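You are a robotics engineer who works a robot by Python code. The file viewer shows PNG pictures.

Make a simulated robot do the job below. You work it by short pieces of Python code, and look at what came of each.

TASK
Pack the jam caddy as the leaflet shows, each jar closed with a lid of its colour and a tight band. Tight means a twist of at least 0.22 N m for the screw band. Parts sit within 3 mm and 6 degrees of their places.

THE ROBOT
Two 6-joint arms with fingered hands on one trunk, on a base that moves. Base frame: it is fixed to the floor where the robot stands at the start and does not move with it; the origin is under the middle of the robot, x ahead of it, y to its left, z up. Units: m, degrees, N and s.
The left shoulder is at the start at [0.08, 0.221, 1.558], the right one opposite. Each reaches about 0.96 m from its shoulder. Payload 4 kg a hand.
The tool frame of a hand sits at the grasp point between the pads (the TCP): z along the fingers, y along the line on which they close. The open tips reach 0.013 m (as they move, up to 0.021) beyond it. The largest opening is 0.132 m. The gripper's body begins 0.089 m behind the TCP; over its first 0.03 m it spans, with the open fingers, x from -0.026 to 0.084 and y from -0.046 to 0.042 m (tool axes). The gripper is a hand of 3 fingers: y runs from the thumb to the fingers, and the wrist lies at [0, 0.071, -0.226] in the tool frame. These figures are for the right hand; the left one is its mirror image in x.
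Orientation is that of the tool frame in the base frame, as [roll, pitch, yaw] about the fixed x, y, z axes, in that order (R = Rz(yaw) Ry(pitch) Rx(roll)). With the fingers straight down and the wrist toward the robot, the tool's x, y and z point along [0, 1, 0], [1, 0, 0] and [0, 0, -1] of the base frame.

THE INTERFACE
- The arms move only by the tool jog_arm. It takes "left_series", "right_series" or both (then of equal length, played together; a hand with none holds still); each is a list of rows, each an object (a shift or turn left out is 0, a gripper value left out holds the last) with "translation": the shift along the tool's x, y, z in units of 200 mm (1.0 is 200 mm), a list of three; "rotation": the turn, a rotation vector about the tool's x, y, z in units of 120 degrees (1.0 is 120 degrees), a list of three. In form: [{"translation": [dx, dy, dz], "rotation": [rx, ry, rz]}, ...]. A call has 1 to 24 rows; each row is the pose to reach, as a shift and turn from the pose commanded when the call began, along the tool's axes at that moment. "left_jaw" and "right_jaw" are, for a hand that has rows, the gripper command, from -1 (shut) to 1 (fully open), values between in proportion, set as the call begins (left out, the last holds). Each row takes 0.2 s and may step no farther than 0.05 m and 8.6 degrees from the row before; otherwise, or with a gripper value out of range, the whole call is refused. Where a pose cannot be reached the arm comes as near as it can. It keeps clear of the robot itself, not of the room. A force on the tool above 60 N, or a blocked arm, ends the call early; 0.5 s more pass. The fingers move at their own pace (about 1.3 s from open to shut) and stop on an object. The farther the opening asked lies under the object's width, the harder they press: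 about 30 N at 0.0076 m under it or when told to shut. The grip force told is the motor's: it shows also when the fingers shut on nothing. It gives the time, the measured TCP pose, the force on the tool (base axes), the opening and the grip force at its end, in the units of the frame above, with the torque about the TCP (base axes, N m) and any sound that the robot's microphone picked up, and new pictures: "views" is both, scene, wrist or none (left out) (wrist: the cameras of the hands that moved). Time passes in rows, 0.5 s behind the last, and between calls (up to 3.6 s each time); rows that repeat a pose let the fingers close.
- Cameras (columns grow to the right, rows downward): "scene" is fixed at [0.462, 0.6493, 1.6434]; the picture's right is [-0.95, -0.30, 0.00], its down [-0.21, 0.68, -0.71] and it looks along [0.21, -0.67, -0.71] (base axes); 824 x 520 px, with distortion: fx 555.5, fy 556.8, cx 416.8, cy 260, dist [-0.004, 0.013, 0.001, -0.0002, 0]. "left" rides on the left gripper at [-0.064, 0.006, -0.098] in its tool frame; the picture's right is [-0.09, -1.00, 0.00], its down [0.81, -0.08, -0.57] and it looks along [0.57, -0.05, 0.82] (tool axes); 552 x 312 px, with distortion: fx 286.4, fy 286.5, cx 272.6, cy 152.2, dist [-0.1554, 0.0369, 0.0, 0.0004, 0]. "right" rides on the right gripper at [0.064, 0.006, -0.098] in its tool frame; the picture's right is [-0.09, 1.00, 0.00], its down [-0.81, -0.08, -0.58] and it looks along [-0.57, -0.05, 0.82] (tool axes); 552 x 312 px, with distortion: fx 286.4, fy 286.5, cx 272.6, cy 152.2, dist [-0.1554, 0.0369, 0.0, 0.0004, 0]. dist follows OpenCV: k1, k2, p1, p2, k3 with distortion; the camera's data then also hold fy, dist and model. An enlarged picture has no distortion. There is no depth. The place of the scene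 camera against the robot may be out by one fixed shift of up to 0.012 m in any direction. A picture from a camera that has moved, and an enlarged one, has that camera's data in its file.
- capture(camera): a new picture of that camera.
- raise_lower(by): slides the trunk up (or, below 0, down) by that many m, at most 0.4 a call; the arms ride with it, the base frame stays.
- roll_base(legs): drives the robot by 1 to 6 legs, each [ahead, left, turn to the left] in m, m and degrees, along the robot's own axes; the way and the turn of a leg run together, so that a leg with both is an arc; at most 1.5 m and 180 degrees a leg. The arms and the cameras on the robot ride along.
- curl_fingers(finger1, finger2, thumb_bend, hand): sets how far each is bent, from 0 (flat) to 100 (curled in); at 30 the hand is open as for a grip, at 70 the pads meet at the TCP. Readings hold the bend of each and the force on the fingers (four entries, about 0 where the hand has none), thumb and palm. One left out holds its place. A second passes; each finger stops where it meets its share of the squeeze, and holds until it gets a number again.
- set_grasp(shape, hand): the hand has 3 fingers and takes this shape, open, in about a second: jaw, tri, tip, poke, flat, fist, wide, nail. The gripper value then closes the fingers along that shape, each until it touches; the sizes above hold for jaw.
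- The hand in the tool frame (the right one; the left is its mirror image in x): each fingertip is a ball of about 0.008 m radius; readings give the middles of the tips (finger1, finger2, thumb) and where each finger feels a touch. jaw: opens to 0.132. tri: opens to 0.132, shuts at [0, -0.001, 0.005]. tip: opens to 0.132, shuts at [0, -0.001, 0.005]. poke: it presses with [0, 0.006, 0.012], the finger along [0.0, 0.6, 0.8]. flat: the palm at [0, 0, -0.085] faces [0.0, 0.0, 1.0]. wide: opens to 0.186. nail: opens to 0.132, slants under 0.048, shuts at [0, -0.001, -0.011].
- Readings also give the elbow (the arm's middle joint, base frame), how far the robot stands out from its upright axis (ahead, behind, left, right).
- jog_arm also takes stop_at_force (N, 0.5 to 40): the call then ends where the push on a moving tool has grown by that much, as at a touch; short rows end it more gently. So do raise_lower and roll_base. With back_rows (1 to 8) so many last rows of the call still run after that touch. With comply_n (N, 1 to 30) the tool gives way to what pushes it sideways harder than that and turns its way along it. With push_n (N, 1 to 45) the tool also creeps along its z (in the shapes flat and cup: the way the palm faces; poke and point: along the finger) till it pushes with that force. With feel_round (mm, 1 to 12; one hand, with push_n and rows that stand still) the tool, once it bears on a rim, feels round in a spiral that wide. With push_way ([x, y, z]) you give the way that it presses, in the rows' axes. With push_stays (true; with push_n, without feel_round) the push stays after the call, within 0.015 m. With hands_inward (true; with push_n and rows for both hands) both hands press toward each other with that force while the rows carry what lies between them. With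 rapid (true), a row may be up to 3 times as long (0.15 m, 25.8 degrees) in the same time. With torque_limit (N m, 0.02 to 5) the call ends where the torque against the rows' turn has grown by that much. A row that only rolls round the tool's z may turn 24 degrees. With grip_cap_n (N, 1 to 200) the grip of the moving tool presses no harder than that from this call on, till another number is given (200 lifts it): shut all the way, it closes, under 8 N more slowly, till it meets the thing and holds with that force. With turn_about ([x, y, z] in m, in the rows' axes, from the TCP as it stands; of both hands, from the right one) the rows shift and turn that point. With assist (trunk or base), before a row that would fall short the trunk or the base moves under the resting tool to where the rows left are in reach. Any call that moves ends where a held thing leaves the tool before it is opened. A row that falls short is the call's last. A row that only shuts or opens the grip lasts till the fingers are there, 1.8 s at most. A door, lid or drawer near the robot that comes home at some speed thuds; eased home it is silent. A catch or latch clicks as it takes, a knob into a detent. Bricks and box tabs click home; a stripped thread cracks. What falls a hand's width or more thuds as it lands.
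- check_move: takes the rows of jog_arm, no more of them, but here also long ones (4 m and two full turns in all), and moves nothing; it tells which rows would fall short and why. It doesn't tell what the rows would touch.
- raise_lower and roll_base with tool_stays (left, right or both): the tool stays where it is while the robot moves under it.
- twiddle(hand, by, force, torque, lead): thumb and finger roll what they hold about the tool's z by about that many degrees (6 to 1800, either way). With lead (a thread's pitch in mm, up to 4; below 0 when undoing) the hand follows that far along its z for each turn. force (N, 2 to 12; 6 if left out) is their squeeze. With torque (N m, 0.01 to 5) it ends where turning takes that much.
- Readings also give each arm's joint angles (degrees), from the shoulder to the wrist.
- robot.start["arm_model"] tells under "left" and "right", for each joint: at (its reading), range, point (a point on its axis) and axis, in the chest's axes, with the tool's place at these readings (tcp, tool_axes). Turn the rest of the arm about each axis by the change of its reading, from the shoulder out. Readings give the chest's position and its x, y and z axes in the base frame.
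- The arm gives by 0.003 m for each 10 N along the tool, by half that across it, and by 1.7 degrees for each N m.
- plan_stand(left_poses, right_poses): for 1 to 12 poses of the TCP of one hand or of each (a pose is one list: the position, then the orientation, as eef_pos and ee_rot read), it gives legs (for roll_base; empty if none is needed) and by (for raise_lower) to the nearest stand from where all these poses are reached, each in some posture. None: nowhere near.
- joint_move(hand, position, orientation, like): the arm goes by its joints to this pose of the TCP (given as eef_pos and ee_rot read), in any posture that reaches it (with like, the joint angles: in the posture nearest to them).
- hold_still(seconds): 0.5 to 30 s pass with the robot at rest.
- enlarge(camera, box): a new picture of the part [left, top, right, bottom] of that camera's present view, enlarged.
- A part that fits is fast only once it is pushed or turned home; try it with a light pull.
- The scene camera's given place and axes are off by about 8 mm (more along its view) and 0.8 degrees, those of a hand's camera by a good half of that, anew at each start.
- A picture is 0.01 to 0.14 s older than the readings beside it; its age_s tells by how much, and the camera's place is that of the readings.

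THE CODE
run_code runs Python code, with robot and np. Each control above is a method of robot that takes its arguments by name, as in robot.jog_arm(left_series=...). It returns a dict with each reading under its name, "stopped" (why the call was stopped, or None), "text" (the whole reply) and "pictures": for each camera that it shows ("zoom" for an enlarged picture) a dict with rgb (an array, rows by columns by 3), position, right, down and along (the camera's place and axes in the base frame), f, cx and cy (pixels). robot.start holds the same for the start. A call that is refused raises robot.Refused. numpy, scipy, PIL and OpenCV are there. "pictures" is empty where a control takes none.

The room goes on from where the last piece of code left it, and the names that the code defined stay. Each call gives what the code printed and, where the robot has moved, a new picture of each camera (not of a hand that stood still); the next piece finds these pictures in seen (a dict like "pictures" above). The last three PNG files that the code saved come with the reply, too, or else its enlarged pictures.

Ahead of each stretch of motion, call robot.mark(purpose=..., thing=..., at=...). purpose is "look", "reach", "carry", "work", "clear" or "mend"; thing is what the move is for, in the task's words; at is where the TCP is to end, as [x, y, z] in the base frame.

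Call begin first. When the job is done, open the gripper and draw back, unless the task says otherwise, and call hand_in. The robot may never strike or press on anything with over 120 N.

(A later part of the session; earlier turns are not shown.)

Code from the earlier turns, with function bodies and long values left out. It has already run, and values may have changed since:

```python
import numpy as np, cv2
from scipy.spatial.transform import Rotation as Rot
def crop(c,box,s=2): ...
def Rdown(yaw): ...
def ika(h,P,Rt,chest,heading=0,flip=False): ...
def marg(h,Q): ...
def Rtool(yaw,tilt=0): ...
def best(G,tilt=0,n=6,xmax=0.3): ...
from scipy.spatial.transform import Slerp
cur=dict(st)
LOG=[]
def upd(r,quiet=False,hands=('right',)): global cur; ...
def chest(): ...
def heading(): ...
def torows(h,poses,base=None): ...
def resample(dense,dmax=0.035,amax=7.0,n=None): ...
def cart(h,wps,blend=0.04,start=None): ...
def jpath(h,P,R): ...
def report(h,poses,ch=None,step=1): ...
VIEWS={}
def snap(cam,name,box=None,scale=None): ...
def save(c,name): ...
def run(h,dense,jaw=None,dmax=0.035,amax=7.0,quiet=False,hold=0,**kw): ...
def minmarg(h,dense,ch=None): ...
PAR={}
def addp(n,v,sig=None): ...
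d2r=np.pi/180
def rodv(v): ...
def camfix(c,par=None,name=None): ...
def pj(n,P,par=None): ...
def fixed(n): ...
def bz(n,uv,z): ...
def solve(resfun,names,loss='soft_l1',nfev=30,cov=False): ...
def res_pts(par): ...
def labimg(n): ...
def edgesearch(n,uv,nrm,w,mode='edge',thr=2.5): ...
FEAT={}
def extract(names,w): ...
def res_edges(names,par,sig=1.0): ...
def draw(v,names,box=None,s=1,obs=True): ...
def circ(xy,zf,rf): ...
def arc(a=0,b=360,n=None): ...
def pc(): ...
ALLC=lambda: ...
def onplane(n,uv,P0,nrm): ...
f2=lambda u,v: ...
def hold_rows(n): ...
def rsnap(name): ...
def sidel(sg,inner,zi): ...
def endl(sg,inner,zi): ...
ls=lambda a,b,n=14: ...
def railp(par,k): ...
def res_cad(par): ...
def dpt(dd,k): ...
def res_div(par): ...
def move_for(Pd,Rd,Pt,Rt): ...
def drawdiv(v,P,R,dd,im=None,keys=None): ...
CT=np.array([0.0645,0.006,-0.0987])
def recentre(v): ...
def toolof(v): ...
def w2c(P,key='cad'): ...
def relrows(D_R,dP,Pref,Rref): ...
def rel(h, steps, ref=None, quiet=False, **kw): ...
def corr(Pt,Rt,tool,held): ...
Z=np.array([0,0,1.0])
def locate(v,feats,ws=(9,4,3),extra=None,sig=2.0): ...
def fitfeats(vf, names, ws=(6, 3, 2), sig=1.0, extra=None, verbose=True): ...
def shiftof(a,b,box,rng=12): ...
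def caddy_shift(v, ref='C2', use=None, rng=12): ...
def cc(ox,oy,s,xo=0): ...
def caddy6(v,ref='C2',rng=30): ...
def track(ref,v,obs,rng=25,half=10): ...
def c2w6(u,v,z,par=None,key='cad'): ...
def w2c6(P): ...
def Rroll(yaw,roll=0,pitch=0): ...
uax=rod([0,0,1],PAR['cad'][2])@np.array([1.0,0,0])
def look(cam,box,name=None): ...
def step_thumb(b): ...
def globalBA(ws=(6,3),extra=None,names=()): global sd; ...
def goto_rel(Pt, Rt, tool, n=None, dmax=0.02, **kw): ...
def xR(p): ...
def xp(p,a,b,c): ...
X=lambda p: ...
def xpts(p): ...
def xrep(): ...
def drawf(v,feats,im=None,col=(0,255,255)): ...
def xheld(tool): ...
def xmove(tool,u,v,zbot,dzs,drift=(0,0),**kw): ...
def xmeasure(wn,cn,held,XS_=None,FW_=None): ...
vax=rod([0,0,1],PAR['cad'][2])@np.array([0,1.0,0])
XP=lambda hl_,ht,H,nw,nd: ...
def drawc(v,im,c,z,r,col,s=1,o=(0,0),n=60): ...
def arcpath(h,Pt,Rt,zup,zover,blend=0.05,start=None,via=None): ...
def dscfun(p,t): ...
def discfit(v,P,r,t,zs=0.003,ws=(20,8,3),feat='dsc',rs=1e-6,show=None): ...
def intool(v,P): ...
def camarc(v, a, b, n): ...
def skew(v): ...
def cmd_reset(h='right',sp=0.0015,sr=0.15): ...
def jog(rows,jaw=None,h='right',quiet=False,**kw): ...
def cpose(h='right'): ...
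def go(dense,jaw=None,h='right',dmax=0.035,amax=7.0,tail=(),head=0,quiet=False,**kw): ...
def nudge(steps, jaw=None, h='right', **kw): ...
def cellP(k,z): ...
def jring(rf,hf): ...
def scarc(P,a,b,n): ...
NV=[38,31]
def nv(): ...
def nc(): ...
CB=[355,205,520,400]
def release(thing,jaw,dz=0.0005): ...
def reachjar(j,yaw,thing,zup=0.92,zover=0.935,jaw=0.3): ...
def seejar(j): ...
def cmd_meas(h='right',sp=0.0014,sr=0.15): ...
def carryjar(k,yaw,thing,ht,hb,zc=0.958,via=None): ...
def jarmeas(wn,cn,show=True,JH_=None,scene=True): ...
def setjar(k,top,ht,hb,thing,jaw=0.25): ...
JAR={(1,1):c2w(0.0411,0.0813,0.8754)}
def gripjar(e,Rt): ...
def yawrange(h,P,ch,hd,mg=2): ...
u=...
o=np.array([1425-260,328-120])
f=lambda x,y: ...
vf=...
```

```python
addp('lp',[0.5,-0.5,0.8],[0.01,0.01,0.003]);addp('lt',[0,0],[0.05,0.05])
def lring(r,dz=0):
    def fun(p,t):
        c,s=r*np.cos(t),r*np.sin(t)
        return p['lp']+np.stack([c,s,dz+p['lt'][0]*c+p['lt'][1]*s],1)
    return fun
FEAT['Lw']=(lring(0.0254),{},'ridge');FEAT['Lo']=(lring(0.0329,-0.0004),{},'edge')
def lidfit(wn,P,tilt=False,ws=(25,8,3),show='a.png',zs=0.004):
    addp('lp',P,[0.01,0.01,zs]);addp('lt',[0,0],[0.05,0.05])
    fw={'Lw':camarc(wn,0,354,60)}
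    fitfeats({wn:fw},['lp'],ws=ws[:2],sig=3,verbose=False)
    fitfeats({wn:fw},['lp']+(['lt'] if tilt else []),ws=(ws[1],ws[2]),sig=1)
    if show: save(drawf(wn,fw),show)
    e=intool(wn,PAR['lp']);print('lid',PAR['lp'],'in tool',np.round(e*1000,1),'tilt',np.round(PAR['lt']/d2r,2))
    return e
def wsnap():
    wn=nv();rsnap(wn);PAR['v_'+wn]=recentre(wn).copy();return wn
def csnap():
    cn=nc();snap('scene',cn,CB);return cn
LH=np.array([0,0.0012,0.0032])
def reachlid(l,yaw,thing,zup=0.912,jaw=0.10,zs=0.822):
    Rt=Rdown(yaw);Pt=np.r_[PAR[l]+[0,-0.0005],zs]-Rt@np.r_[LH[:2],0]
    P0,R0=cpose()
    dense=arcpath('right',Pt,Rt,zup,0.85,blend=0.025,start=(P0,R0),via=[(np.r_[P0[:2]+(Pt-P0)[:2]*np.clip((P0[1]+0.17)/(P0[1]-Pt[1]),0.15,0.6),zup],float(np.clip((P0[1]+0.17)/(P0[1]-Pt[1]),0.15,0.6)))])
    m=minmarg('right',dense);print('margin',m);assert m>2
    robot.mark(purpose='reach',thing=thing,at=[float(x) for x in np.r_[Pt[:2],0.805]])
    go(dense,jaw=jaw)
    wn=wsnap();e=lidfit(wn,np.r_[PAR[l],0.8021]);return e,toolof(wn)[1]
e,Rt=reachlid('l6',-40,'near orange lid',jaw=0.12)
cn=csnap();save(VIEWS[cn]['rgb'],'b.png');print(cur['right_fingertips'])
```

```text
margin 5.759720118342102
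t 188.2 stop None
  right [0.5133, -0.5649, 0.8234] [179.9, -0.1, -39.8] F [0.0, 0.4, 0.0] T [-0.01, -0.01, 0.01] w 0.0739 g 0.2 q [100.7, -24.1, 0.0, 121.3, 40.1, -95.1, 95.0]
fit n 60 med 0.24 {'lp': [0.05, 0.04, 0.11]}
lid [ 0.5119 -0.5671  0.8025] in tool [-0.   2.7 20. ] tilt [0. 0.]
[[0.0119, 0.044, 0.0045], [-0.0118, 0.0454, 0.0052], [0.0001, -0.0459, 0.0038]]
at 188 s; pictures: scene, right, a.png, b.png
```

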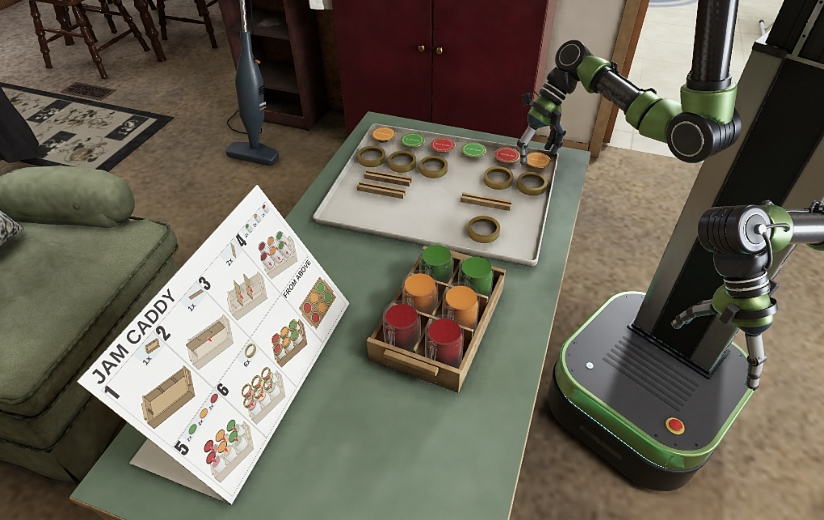

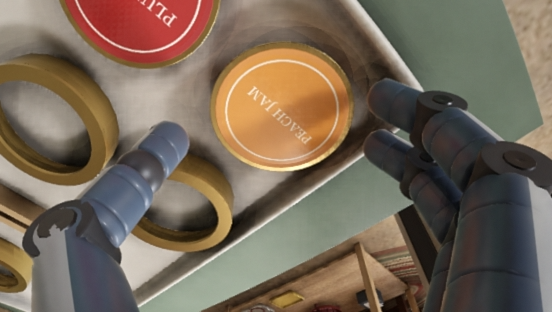

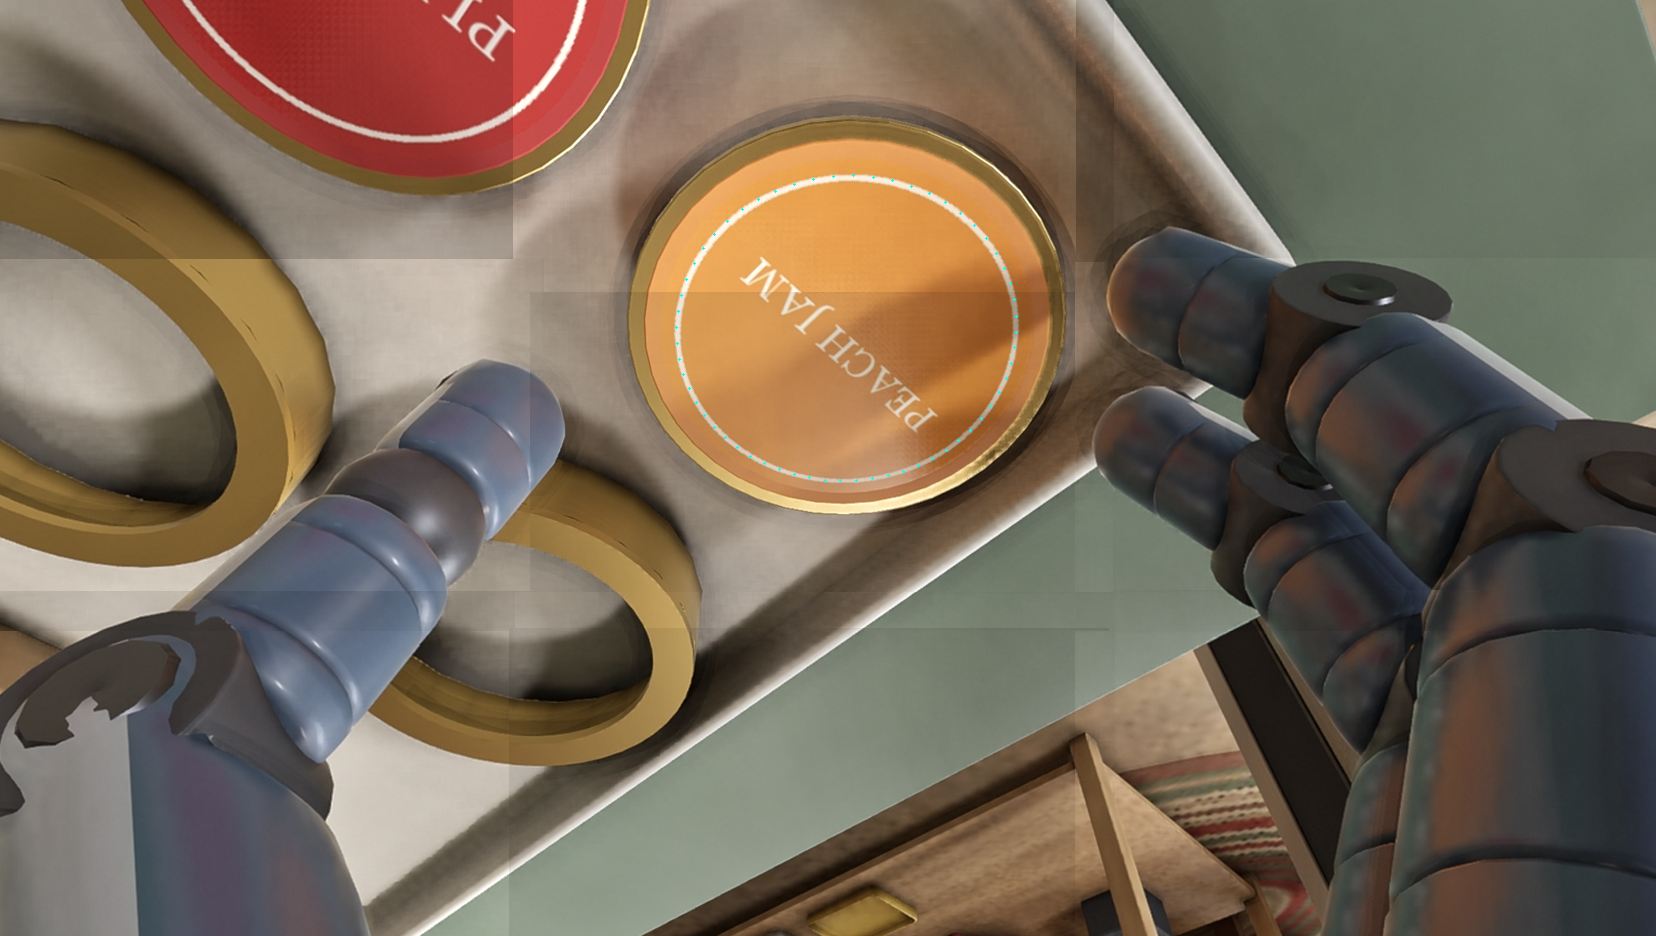

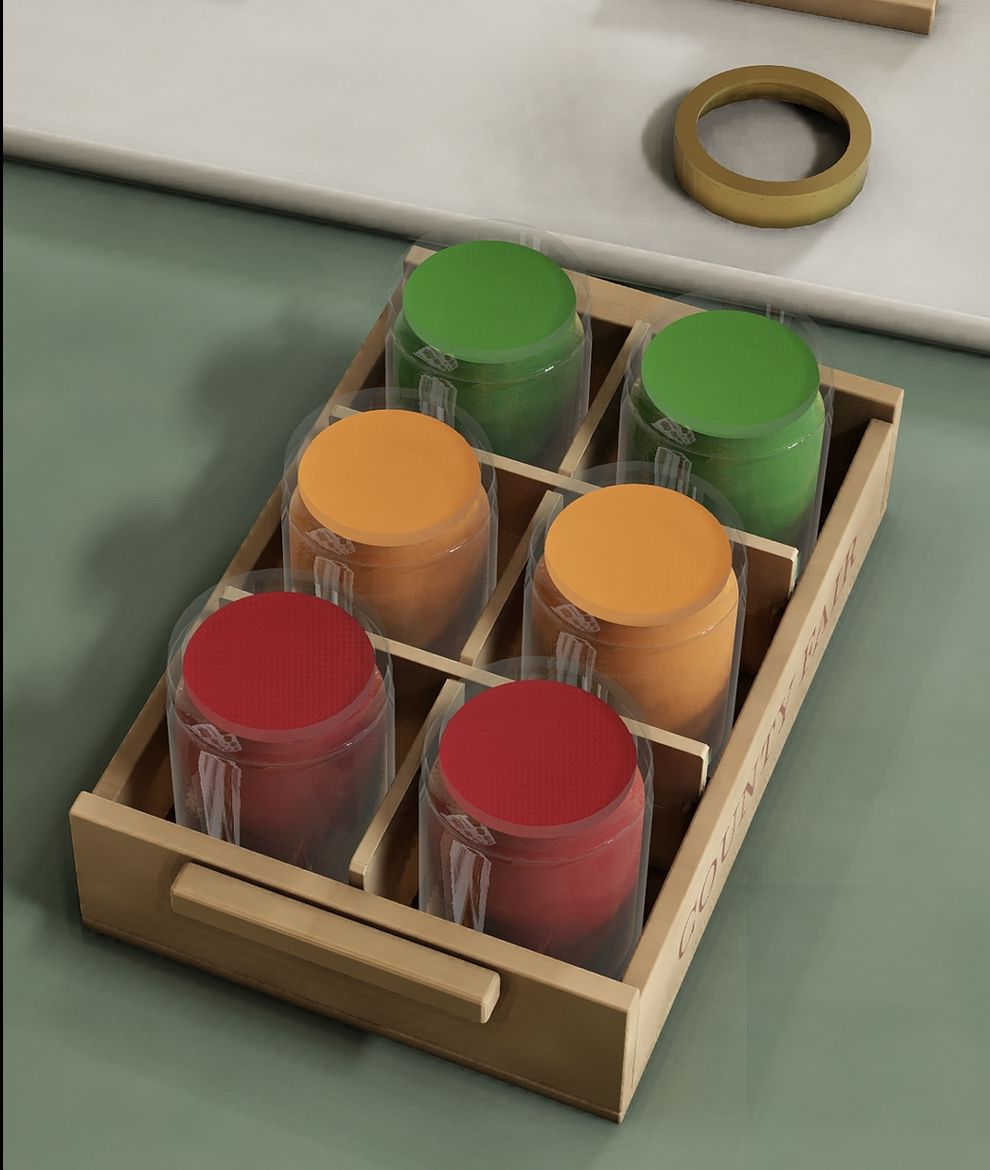

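```python
KEYS=[(1,1),(-1,1),(1,0),(-1,0),(1,-1),(-1,-1)]
def kn(k): return 'J%d%d'%k
for k in KEYS:
    addp(kn(k),JAR[k][:2],[0.003,0.003]);FEAT[kn(k)]=(circ(kn(k),lambda p:p['jamz'][0],lambda p:0.0282),{},'edge')
addp('jamz',[0.8752],[0.0003])
fitfeats({cn:{kn(k):scarc(JAR[k],80,280,31) for k in KEYS}},[kn(k) for k in KEYS],ws=(4,2))
print({k:np.round(w2c(np.r_[PAR[kn(k)],0])[:2]*1000,1).tolist() for k in KEYS});JREF=cn
dz=e[2]-0.0034
r=nudge([-Z*dz*f for f in (0.2,0.45,0.65,0.8,0.92,1.0)],stop_at_force=3)
wn=wsnap();e=lidfit(wn,np.r_[PAR['l6'],0.8021]);print(cur['right_fingertips'],cur['right_finger forces'])
```

```text
fit n 185 med 0.04 {'J11': [0.08, 0.1], 'J-11': [0.08, 0.1], 'J10': [0.09, 0.11], 'J-10': [0.08, 0.1], 'J1-1': [0.09, 0.12], 'J-1-1': [0.09, 0.12]}
{(1, 1): [41.1, 81.2], (-1, 1): [-40.9, 82.7], (1, 0): [40.8, 0.0], (-1, 0): [-40.8, -0.4], (1, -1): [40.9, -83.0], (-1, -1): [-41.7, -82.8]}
t 189.7 stop None
  right [0.5136, -0.5665, 0.8054] [179.9, -0.1, -39.8] F [-0.9, 0.3, 0.2] T [-0.02, -0.02, -0.02] w 0.0739 g 0.2 q [101.1, -24.0, 0.0, 118.3, 40.0, -93.1, 92.9]
fit n 60 med 0.35 {'lp': [0.04, 0.05, 0.09]}
lid [ 0.512  -0.567   0.8019] in tool [-1.2  1.6  3.5] tilt [0. 0.]
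[[0.0119, 0.044, 0.0045], [-0.0118, 0.0454, 0.0052], [0.0001, -0.0459, 0.0038]] [0.0, 0.0, 0.0, 0.0, 0.0, 0.0]
at 190 s; pictures: scene, right, a.png
```

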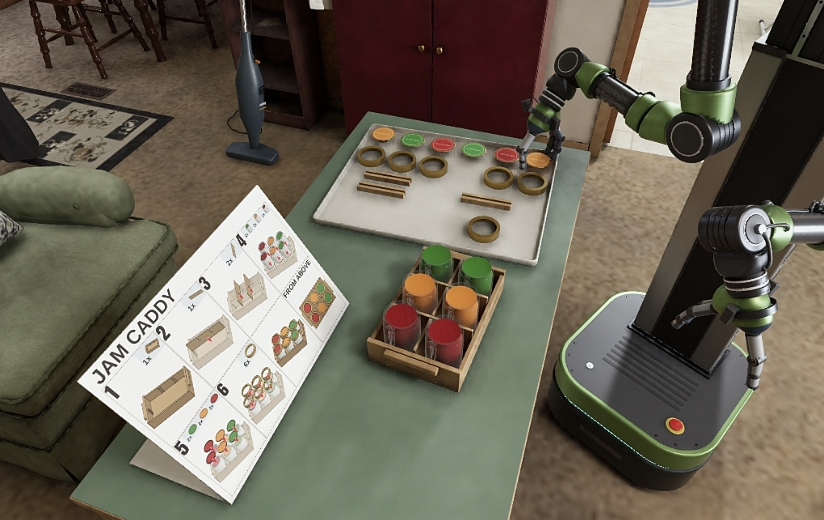

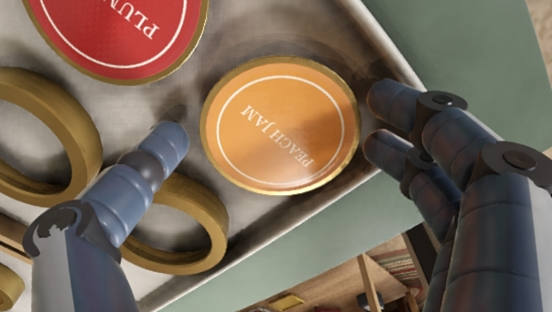

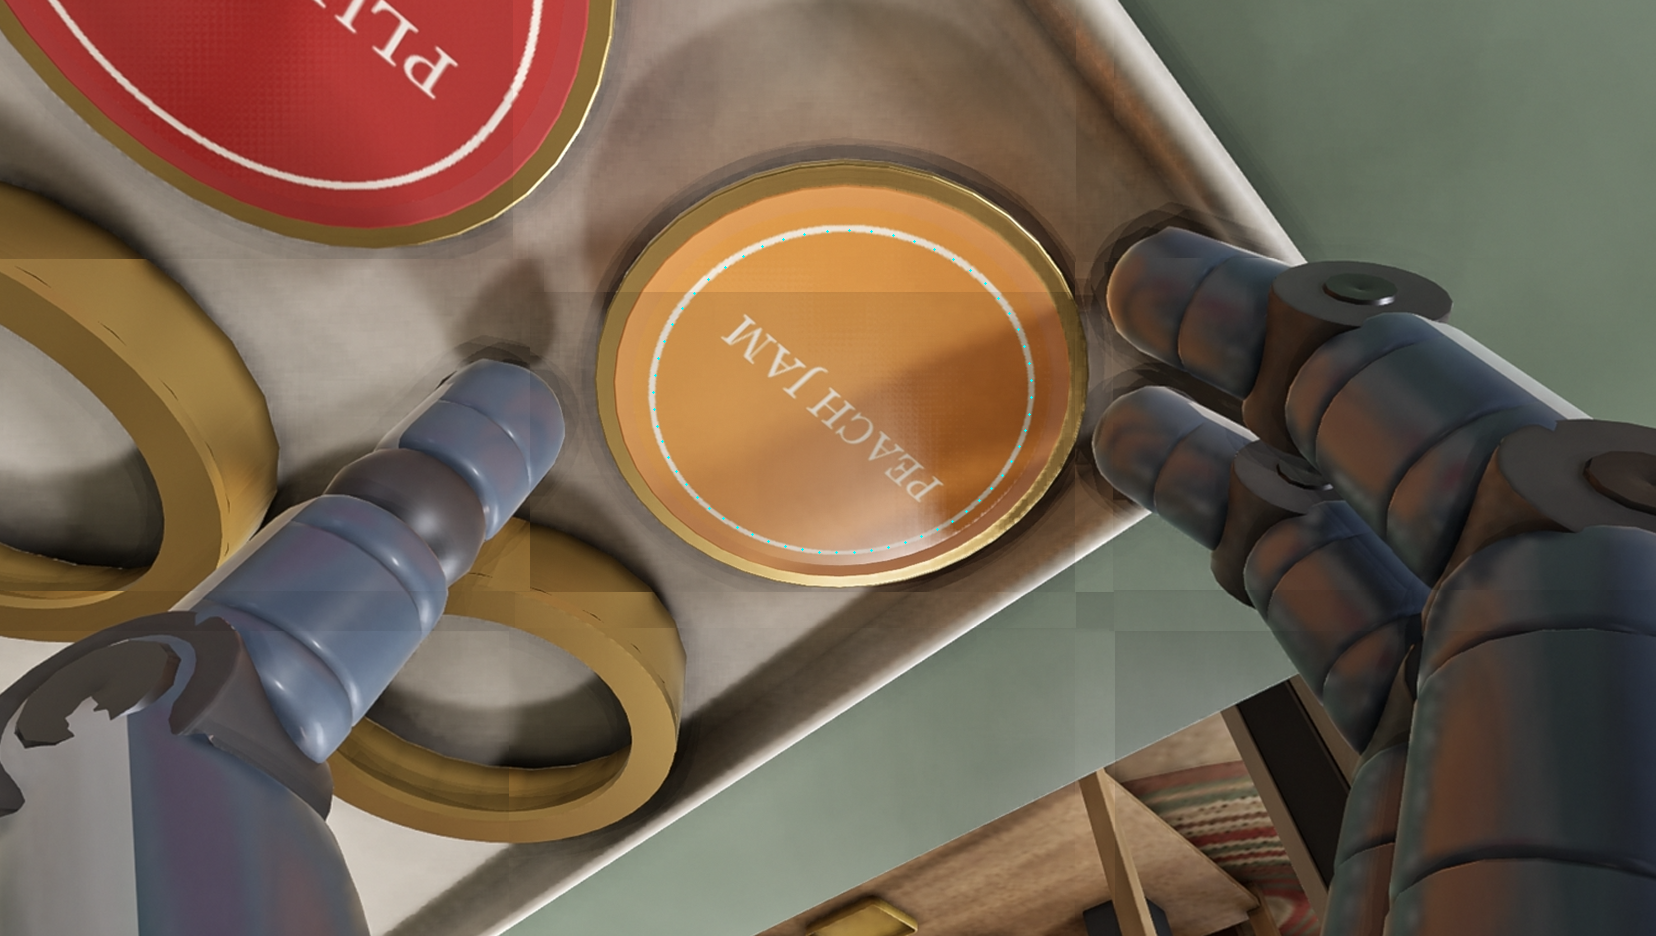

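```python
r=jog(hold_rows(1),jaw=-1,grip_cap_n=6)
wn=wsnap();e=lidfit(wn,np.r_[PAR['l6'],0.8021],tilt=True);print(cur['right_fingertips'],cur['right_finger forces'],cur['right_touch'])
```

```text
t 191.0 stop None
  right [0.5134, -0.5662, 0.8053] [179.9, -0.1, -39.8] F [0.1, 1.1, -0.1] T [-0.01, -0.01, 0.01] w 0.0594 g 5.9 q [101.1, -24.0, 0.0, 118.3, 40.0, -93.1, 92.9]
fit n 59 med 0.28 {'lp': [0.05, 0.07, 0.14], 'lt': [3.98, 4.05]}
lid [ 0.513  -0.5664  0.8027] in tool [-0.5  0.6  2.7] tilt [ 0.71 -0.34]
[[0.012, 0.0376, 0.0048], [-0.0116, 0.0378, 0.0062], [-0.0009, -0.0392, 0.0042]] [2.9, 2.4, 0.0, 0.0, 5.1, 0.0] [[0.0087, 0.0322, 0.004], [-0.0096, 0.0323, 0.0048], [0.001, -0.0327, 0.0038]]
at 191 s; pictures: scene, right, a.png
```

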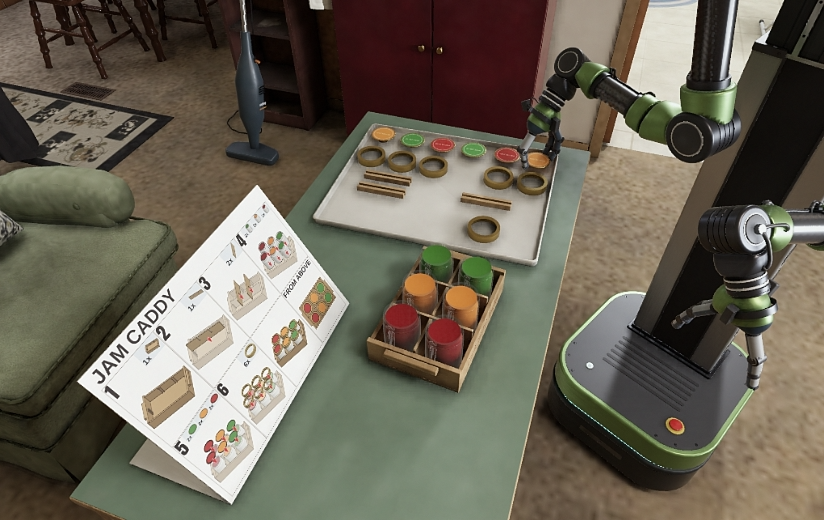

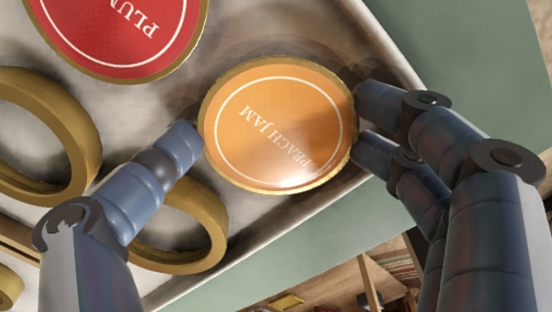

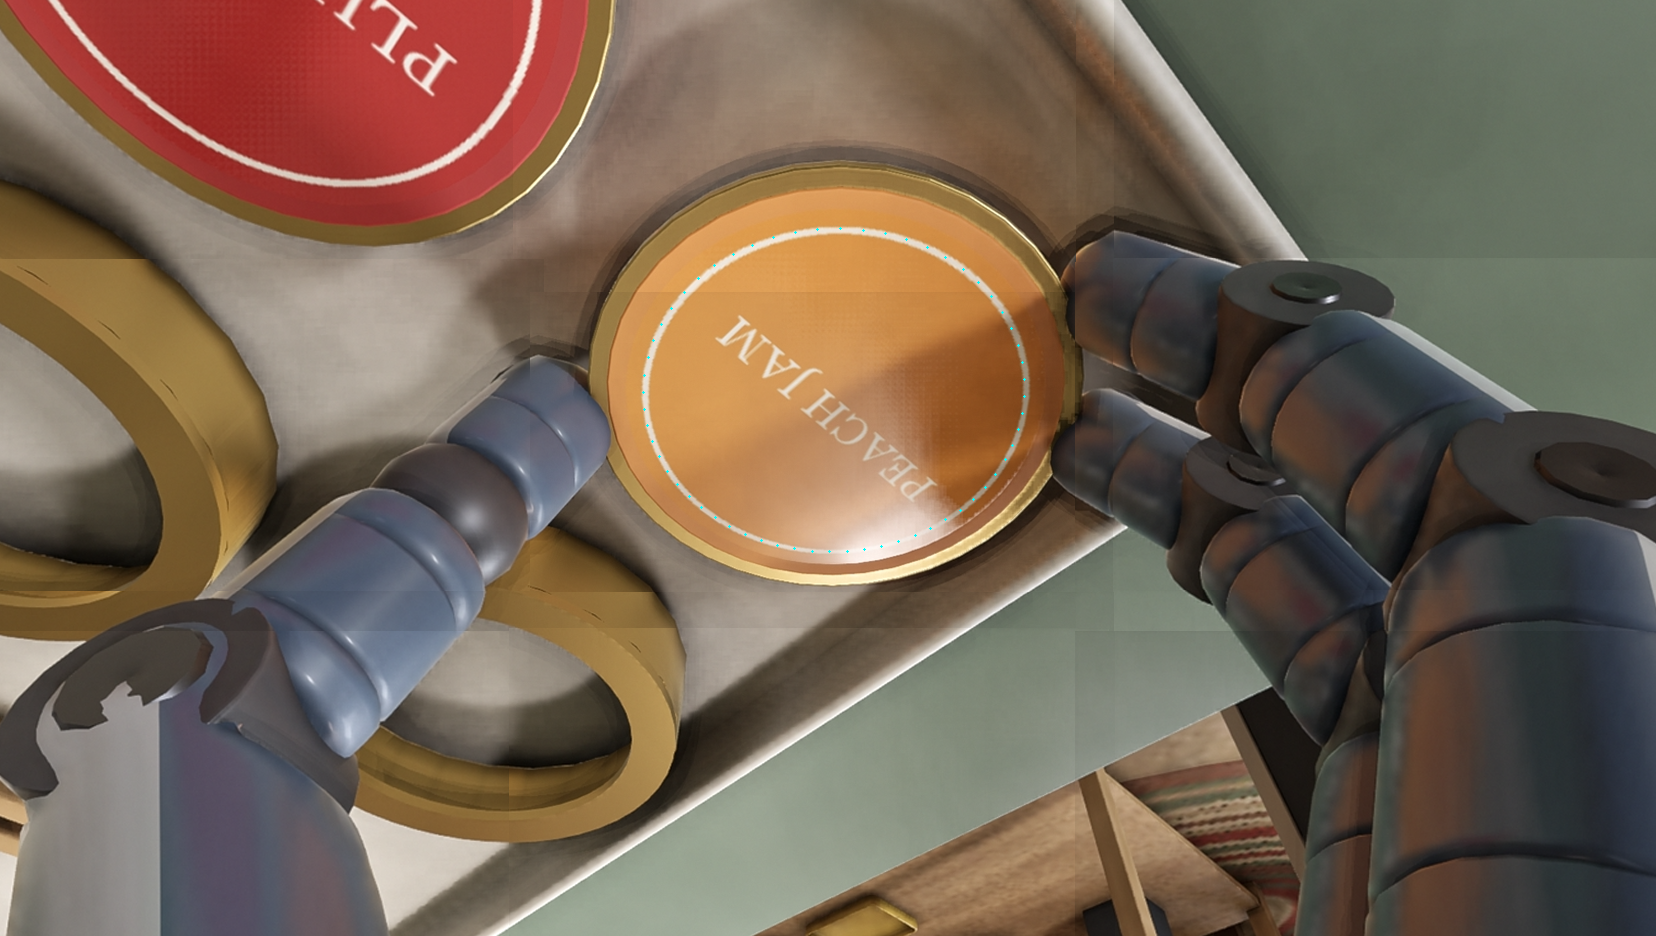

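```python
def jxy(k): return PAR[kn(k)]
def carrylid(k,yaw,thing,e,zc=0.918,zlid=0.8895):
    Rt=Rdown(yaw);P0,R0=cpose();Pt=np.r_[jxy(k),zlid]-Rt@e
    sl=Slerp([0,1],Rot.from_matrix(np.array([R0,Rt])))
    f=float(np.clip((-0.19-P0[1])/(Pt[1]-P0[1]),0.4,0.85))
    w=[(np.r_[P0[:2],0.85],R0),(np.r_[P0[:2]+f*(Pt-P0)[:2],zc],sl(f).as_matrix()),(np.r_[Pt[:2],zc],Rt),(Pt,Rt)]
    dense=cart('right',w,blend=0.02,start=(P0,R0))
    m=minmarg('right',dense);print('margin',m);assert m>2
    robot.mark(purpose='carry',thing=thing,at=[float(x) for x in Pt-Z*0.006])
    go(dense,dmax=0.035)
    return lidover(k,e)
def lidover(k,e,zfix=None):
    wn=wsnap();cn=csnap();tool=toolof(wn)
    e=lidfit(wn,tool[0]+tool[1]@e,tilt=True,show=None)
    fw={'Lw':camarc(wn,0,354,60)};fs={'Lw':scarc(PAR['lp'],0,354,40)}
    for k2 in KEYS:
        if k2!=k and k2 not in LIDDED:
            t=np.radians(np.arange(0,360,9.));uv=pj(wn,FEAT[kn(k2)][0](PAR,t));c=toolof(wn)[0]+toolof(wn)[1]@CT
            far=np.cos(t-np.arctan2(jxy(k2)[1]-c[1],jxy(k2)[0]-c[0]))>-0.2
            ok=far&(uv[:,0]>10)&(uv[:,0]<1646)&(uv[:,1]>10)&(uv[:,1]<926)&(FM[np.clip(uv[:,1].astype(int),0,935),np.clip(uv[:,0].astype(int),0,1655)]==0)
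            if ok.sum()>3: fw[kn(k2)]=t[ok]
    for k2 in LIDDED:
        if k2!=k:
            t=np.radians(np.arange(0,360,9.));uv=pj(wn,FEAT['W'+kn(k2)][0](PAR,t))
            ok=(uv[:,0]>10)&(uv[:,0]<1646)&(uv[:,1]>10)&(uv[:,1]<926)&(FM[np.clip(uv[:,1].astype(int),0,935),np.clip(uv[:,0].astype(int),0,1655)]==0)
            if ok.sum()>3: fw['W'+kn(k2)]=t[ok]
    fitfeats({wn:fw,cn:fs},['lp','lt','v_'+wn],ws=(8,4,2),sig=1.0)
    d=np.r_[jxy(k),0]-PAR['lp'];d[2]=0
    print('lid',np.round(w2c(PAR['lp'])*1000,1),'to jar (u,v)',np.round([d@uax*1000,d@vax*1000],2),'tilt',np.round(PAR['lt']/d2r,2),'verr',np.round(PAR['v_'+wn][:3]*1000,1))
    a=drawf(wn,fw)[:700,150:1350]
    u=pj(cn,PAR['lp']).astype(int);x0=min(max(u[0]-140,0),710);y0=max(u[1]-130,0)
    b=cv2.resize(drawf(cn,fs)[y0:y0+300,x0:x0+280],(653,700),interpolation=cv2.INTER_CUBIC);save(np.hstack([a,b]),'a.png')
    return d,PAR['lp'][2],e
LIDDED=[]
FM=np.zeros((936,1656),np.uint8)
cv2.fillPoly(FM,[np.array([(0,936),(0,660),(140,590),(220,570),(350,480),(420,420),(530,340),(620,380),(630,470),(520,600),(390,760),(400,936)]),np.array([(1040,260),(1110,215),(1230,245),(1400,270),(1520,400),(1656,400),(1656,936),(1290,936),(1290,760),(1160,590),(1030,480)])],1)
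cv2.ellipse(FM,(838,375),(265,230),0,0,360,1,-1)
d,zl,e=carrylid((-1,0),38.6,'near orange lid',e)
```

```text
margin 6.541317844018977
t 191.8 stop stopped in row 2 (right hand): the held thing left the tool; the commanded pose is now the measured one
  right [0.514, -0.5667, 0.8101] [179.9, 0.1, -39.8] F [0.3, -0.4, -0.3] T [0.02, 0.0, 0.0] w 0.0355 g 0.1 q [101.0, -23.9, 0.0, 119.2, 40.0, -93.8, 93.7]
    ['stopped in row 2 (right hand): the held thing left the tool; the commanded pose is now the measured one']
fit n 10 med 0.24 {'lp': [0.13, 0.14, 0.33], 'lt': [11.61, 8.66]}
lid [ 0.5141 -0.5672  0.81  ] in tool [0.2 0.3 0.3] tilt [-1.12 -2.22]
fit n 9 med 0.18 {'lp': [0.48, 0.47, 0.52], 'lt': [9.11, 9.74]}
lid [ -40.2 -573.2  810.5] to jar (u,v) [ -1.46 572.72] tilt [ 2.52 -2.84] verr [-0.1  0.1 -0.3]
at 193 s; pictures: scene, right, a.png
```

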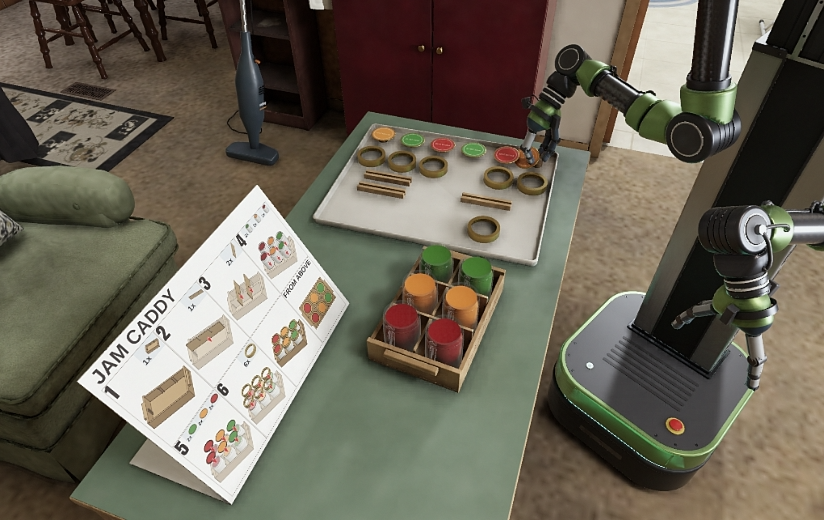

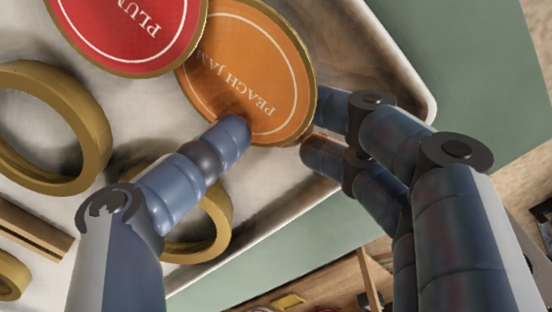

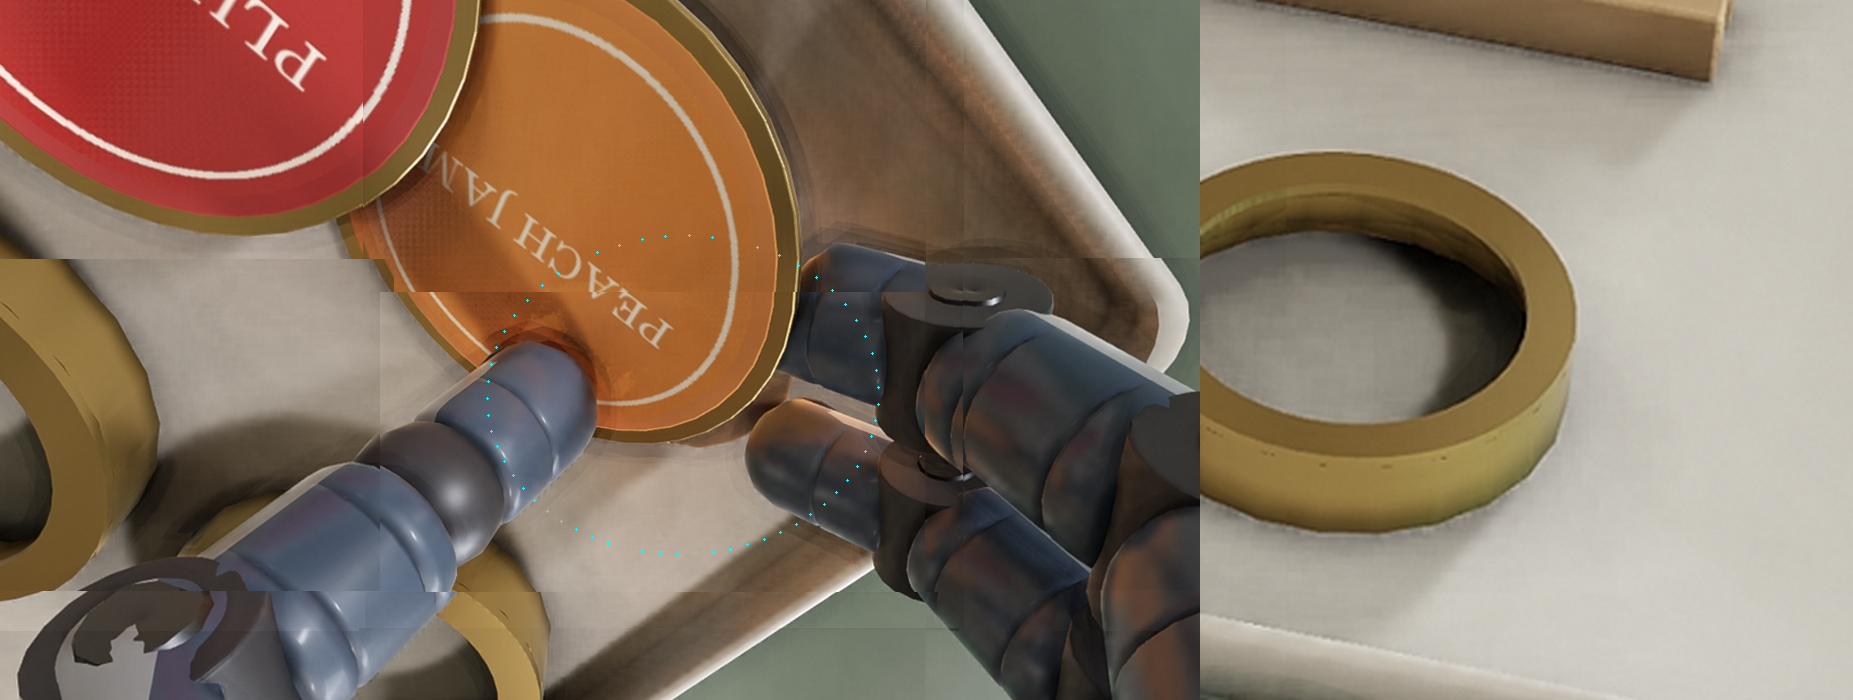

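```python
wn='WR%d'%NV[0];save(VIEWS[wn]['rgb'],'a.png')
T=snap('scene','T6',[470,110,580,205]);save(cv2.resize(T['rgb'],None,fx=2.4,fy=2.4,interpolation=cv2.INTER_CUBIC),'b.png')
print(LOG[-1]);print(cur['right_fingertips'],cur['right_finger forces'],cur['right_bend'])
```

```text
{'stopped': 'stopped in row 2 (right hand): the held thing left the tool; the commanded pose is now the measured one', 'time_s': 191.8, 'left_eef_pos': [0.1316, -0.0379, 0.8412], 'left_ee_rot': [179.9, -0.1, 46.4], 'left_force': [0.4, -0.3, -0.2], 'left_ft_torque': [0.01, 0.02, -0.04], 'left_width': 0.1318, 'left_gripper_force': 0.1, 'left_shape': 'jaw', 'left_bend': [30.0, 30.0, 30.0], 'left_finger forces': [0.0, 0.0, 0.0, 0.1, 0.1, 0.1], 'left_fingertips': [[-0.0118, 0.0746, 0.005], [0.0117, 0.0743, 0.0053], [-0.0003, -0.0745, 0.0038]], 'left_joint angles': [-28.6, -7.8, 0.0, 111.2, -41.2, -108.8, -88.5], 'left_elbow': [-0.1055, -0.2705, 1.0232], 'right_eef_pos': [0.514, -0.5667, 0.8101], 'right_ee_rot': [179.9, 0.1, -39.8], 'right_force': [0.3, -0.4, -0.3], 'right_ft_torque': [0.02, 0.0, 0.0], 'right_width': 0.0355, 'right_gripper_force': 0.1, 'right_shape': 'jaw', 'right_bend': [59.0, 59.0, 60.0], 'right_finger forces': [0.0, 0.0, 0.0, 0.0, 0.1, 0.1], 'right_fingertips': [[0.0124, 0.026, 0.0053], [-0.0121, 0.0256, 0.0053], [0.0007, -0.0253, 0.0039]], 'right_joint angles': [101.0, -23.9, 0.0, 119.2, 40.0, -93.8, 93.7], 'right_elbow': [0.2024, -0.4039, 1.0411], "right joints allow a turn about the tool's z of": [60.0, -30.0], 'trunk travel left (down, up)': [-0.654, 0.186], 'robot x, y, heading': [0.0609, -0.443, 61.6], 'stands out': [0.43, 0.29, 0.318, 0.545], 'chest position': [0.0617, -0.4411, 1.4013], 'chest axes': [[0.4775, 0.8786, -0.0009], [-0.8786, 0.4775, 0.0003], [0.0007, 0.0006,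 1.0]], 'stopped in row 2 (right hand)': 'the held thing left the tool; the commanded pose is now the measured one'}
[[0.0124, 0.026, 0.0053], [-0.0121, 0.0256, 0.0053], [0.0007, -0.0253, 0.0039]] [0.0, 0.0, 0.0, 0.0, 0.1, 0.1] [59.0, 59.0, 60.0]
at 193 s; pictures: a.png, b.png
```

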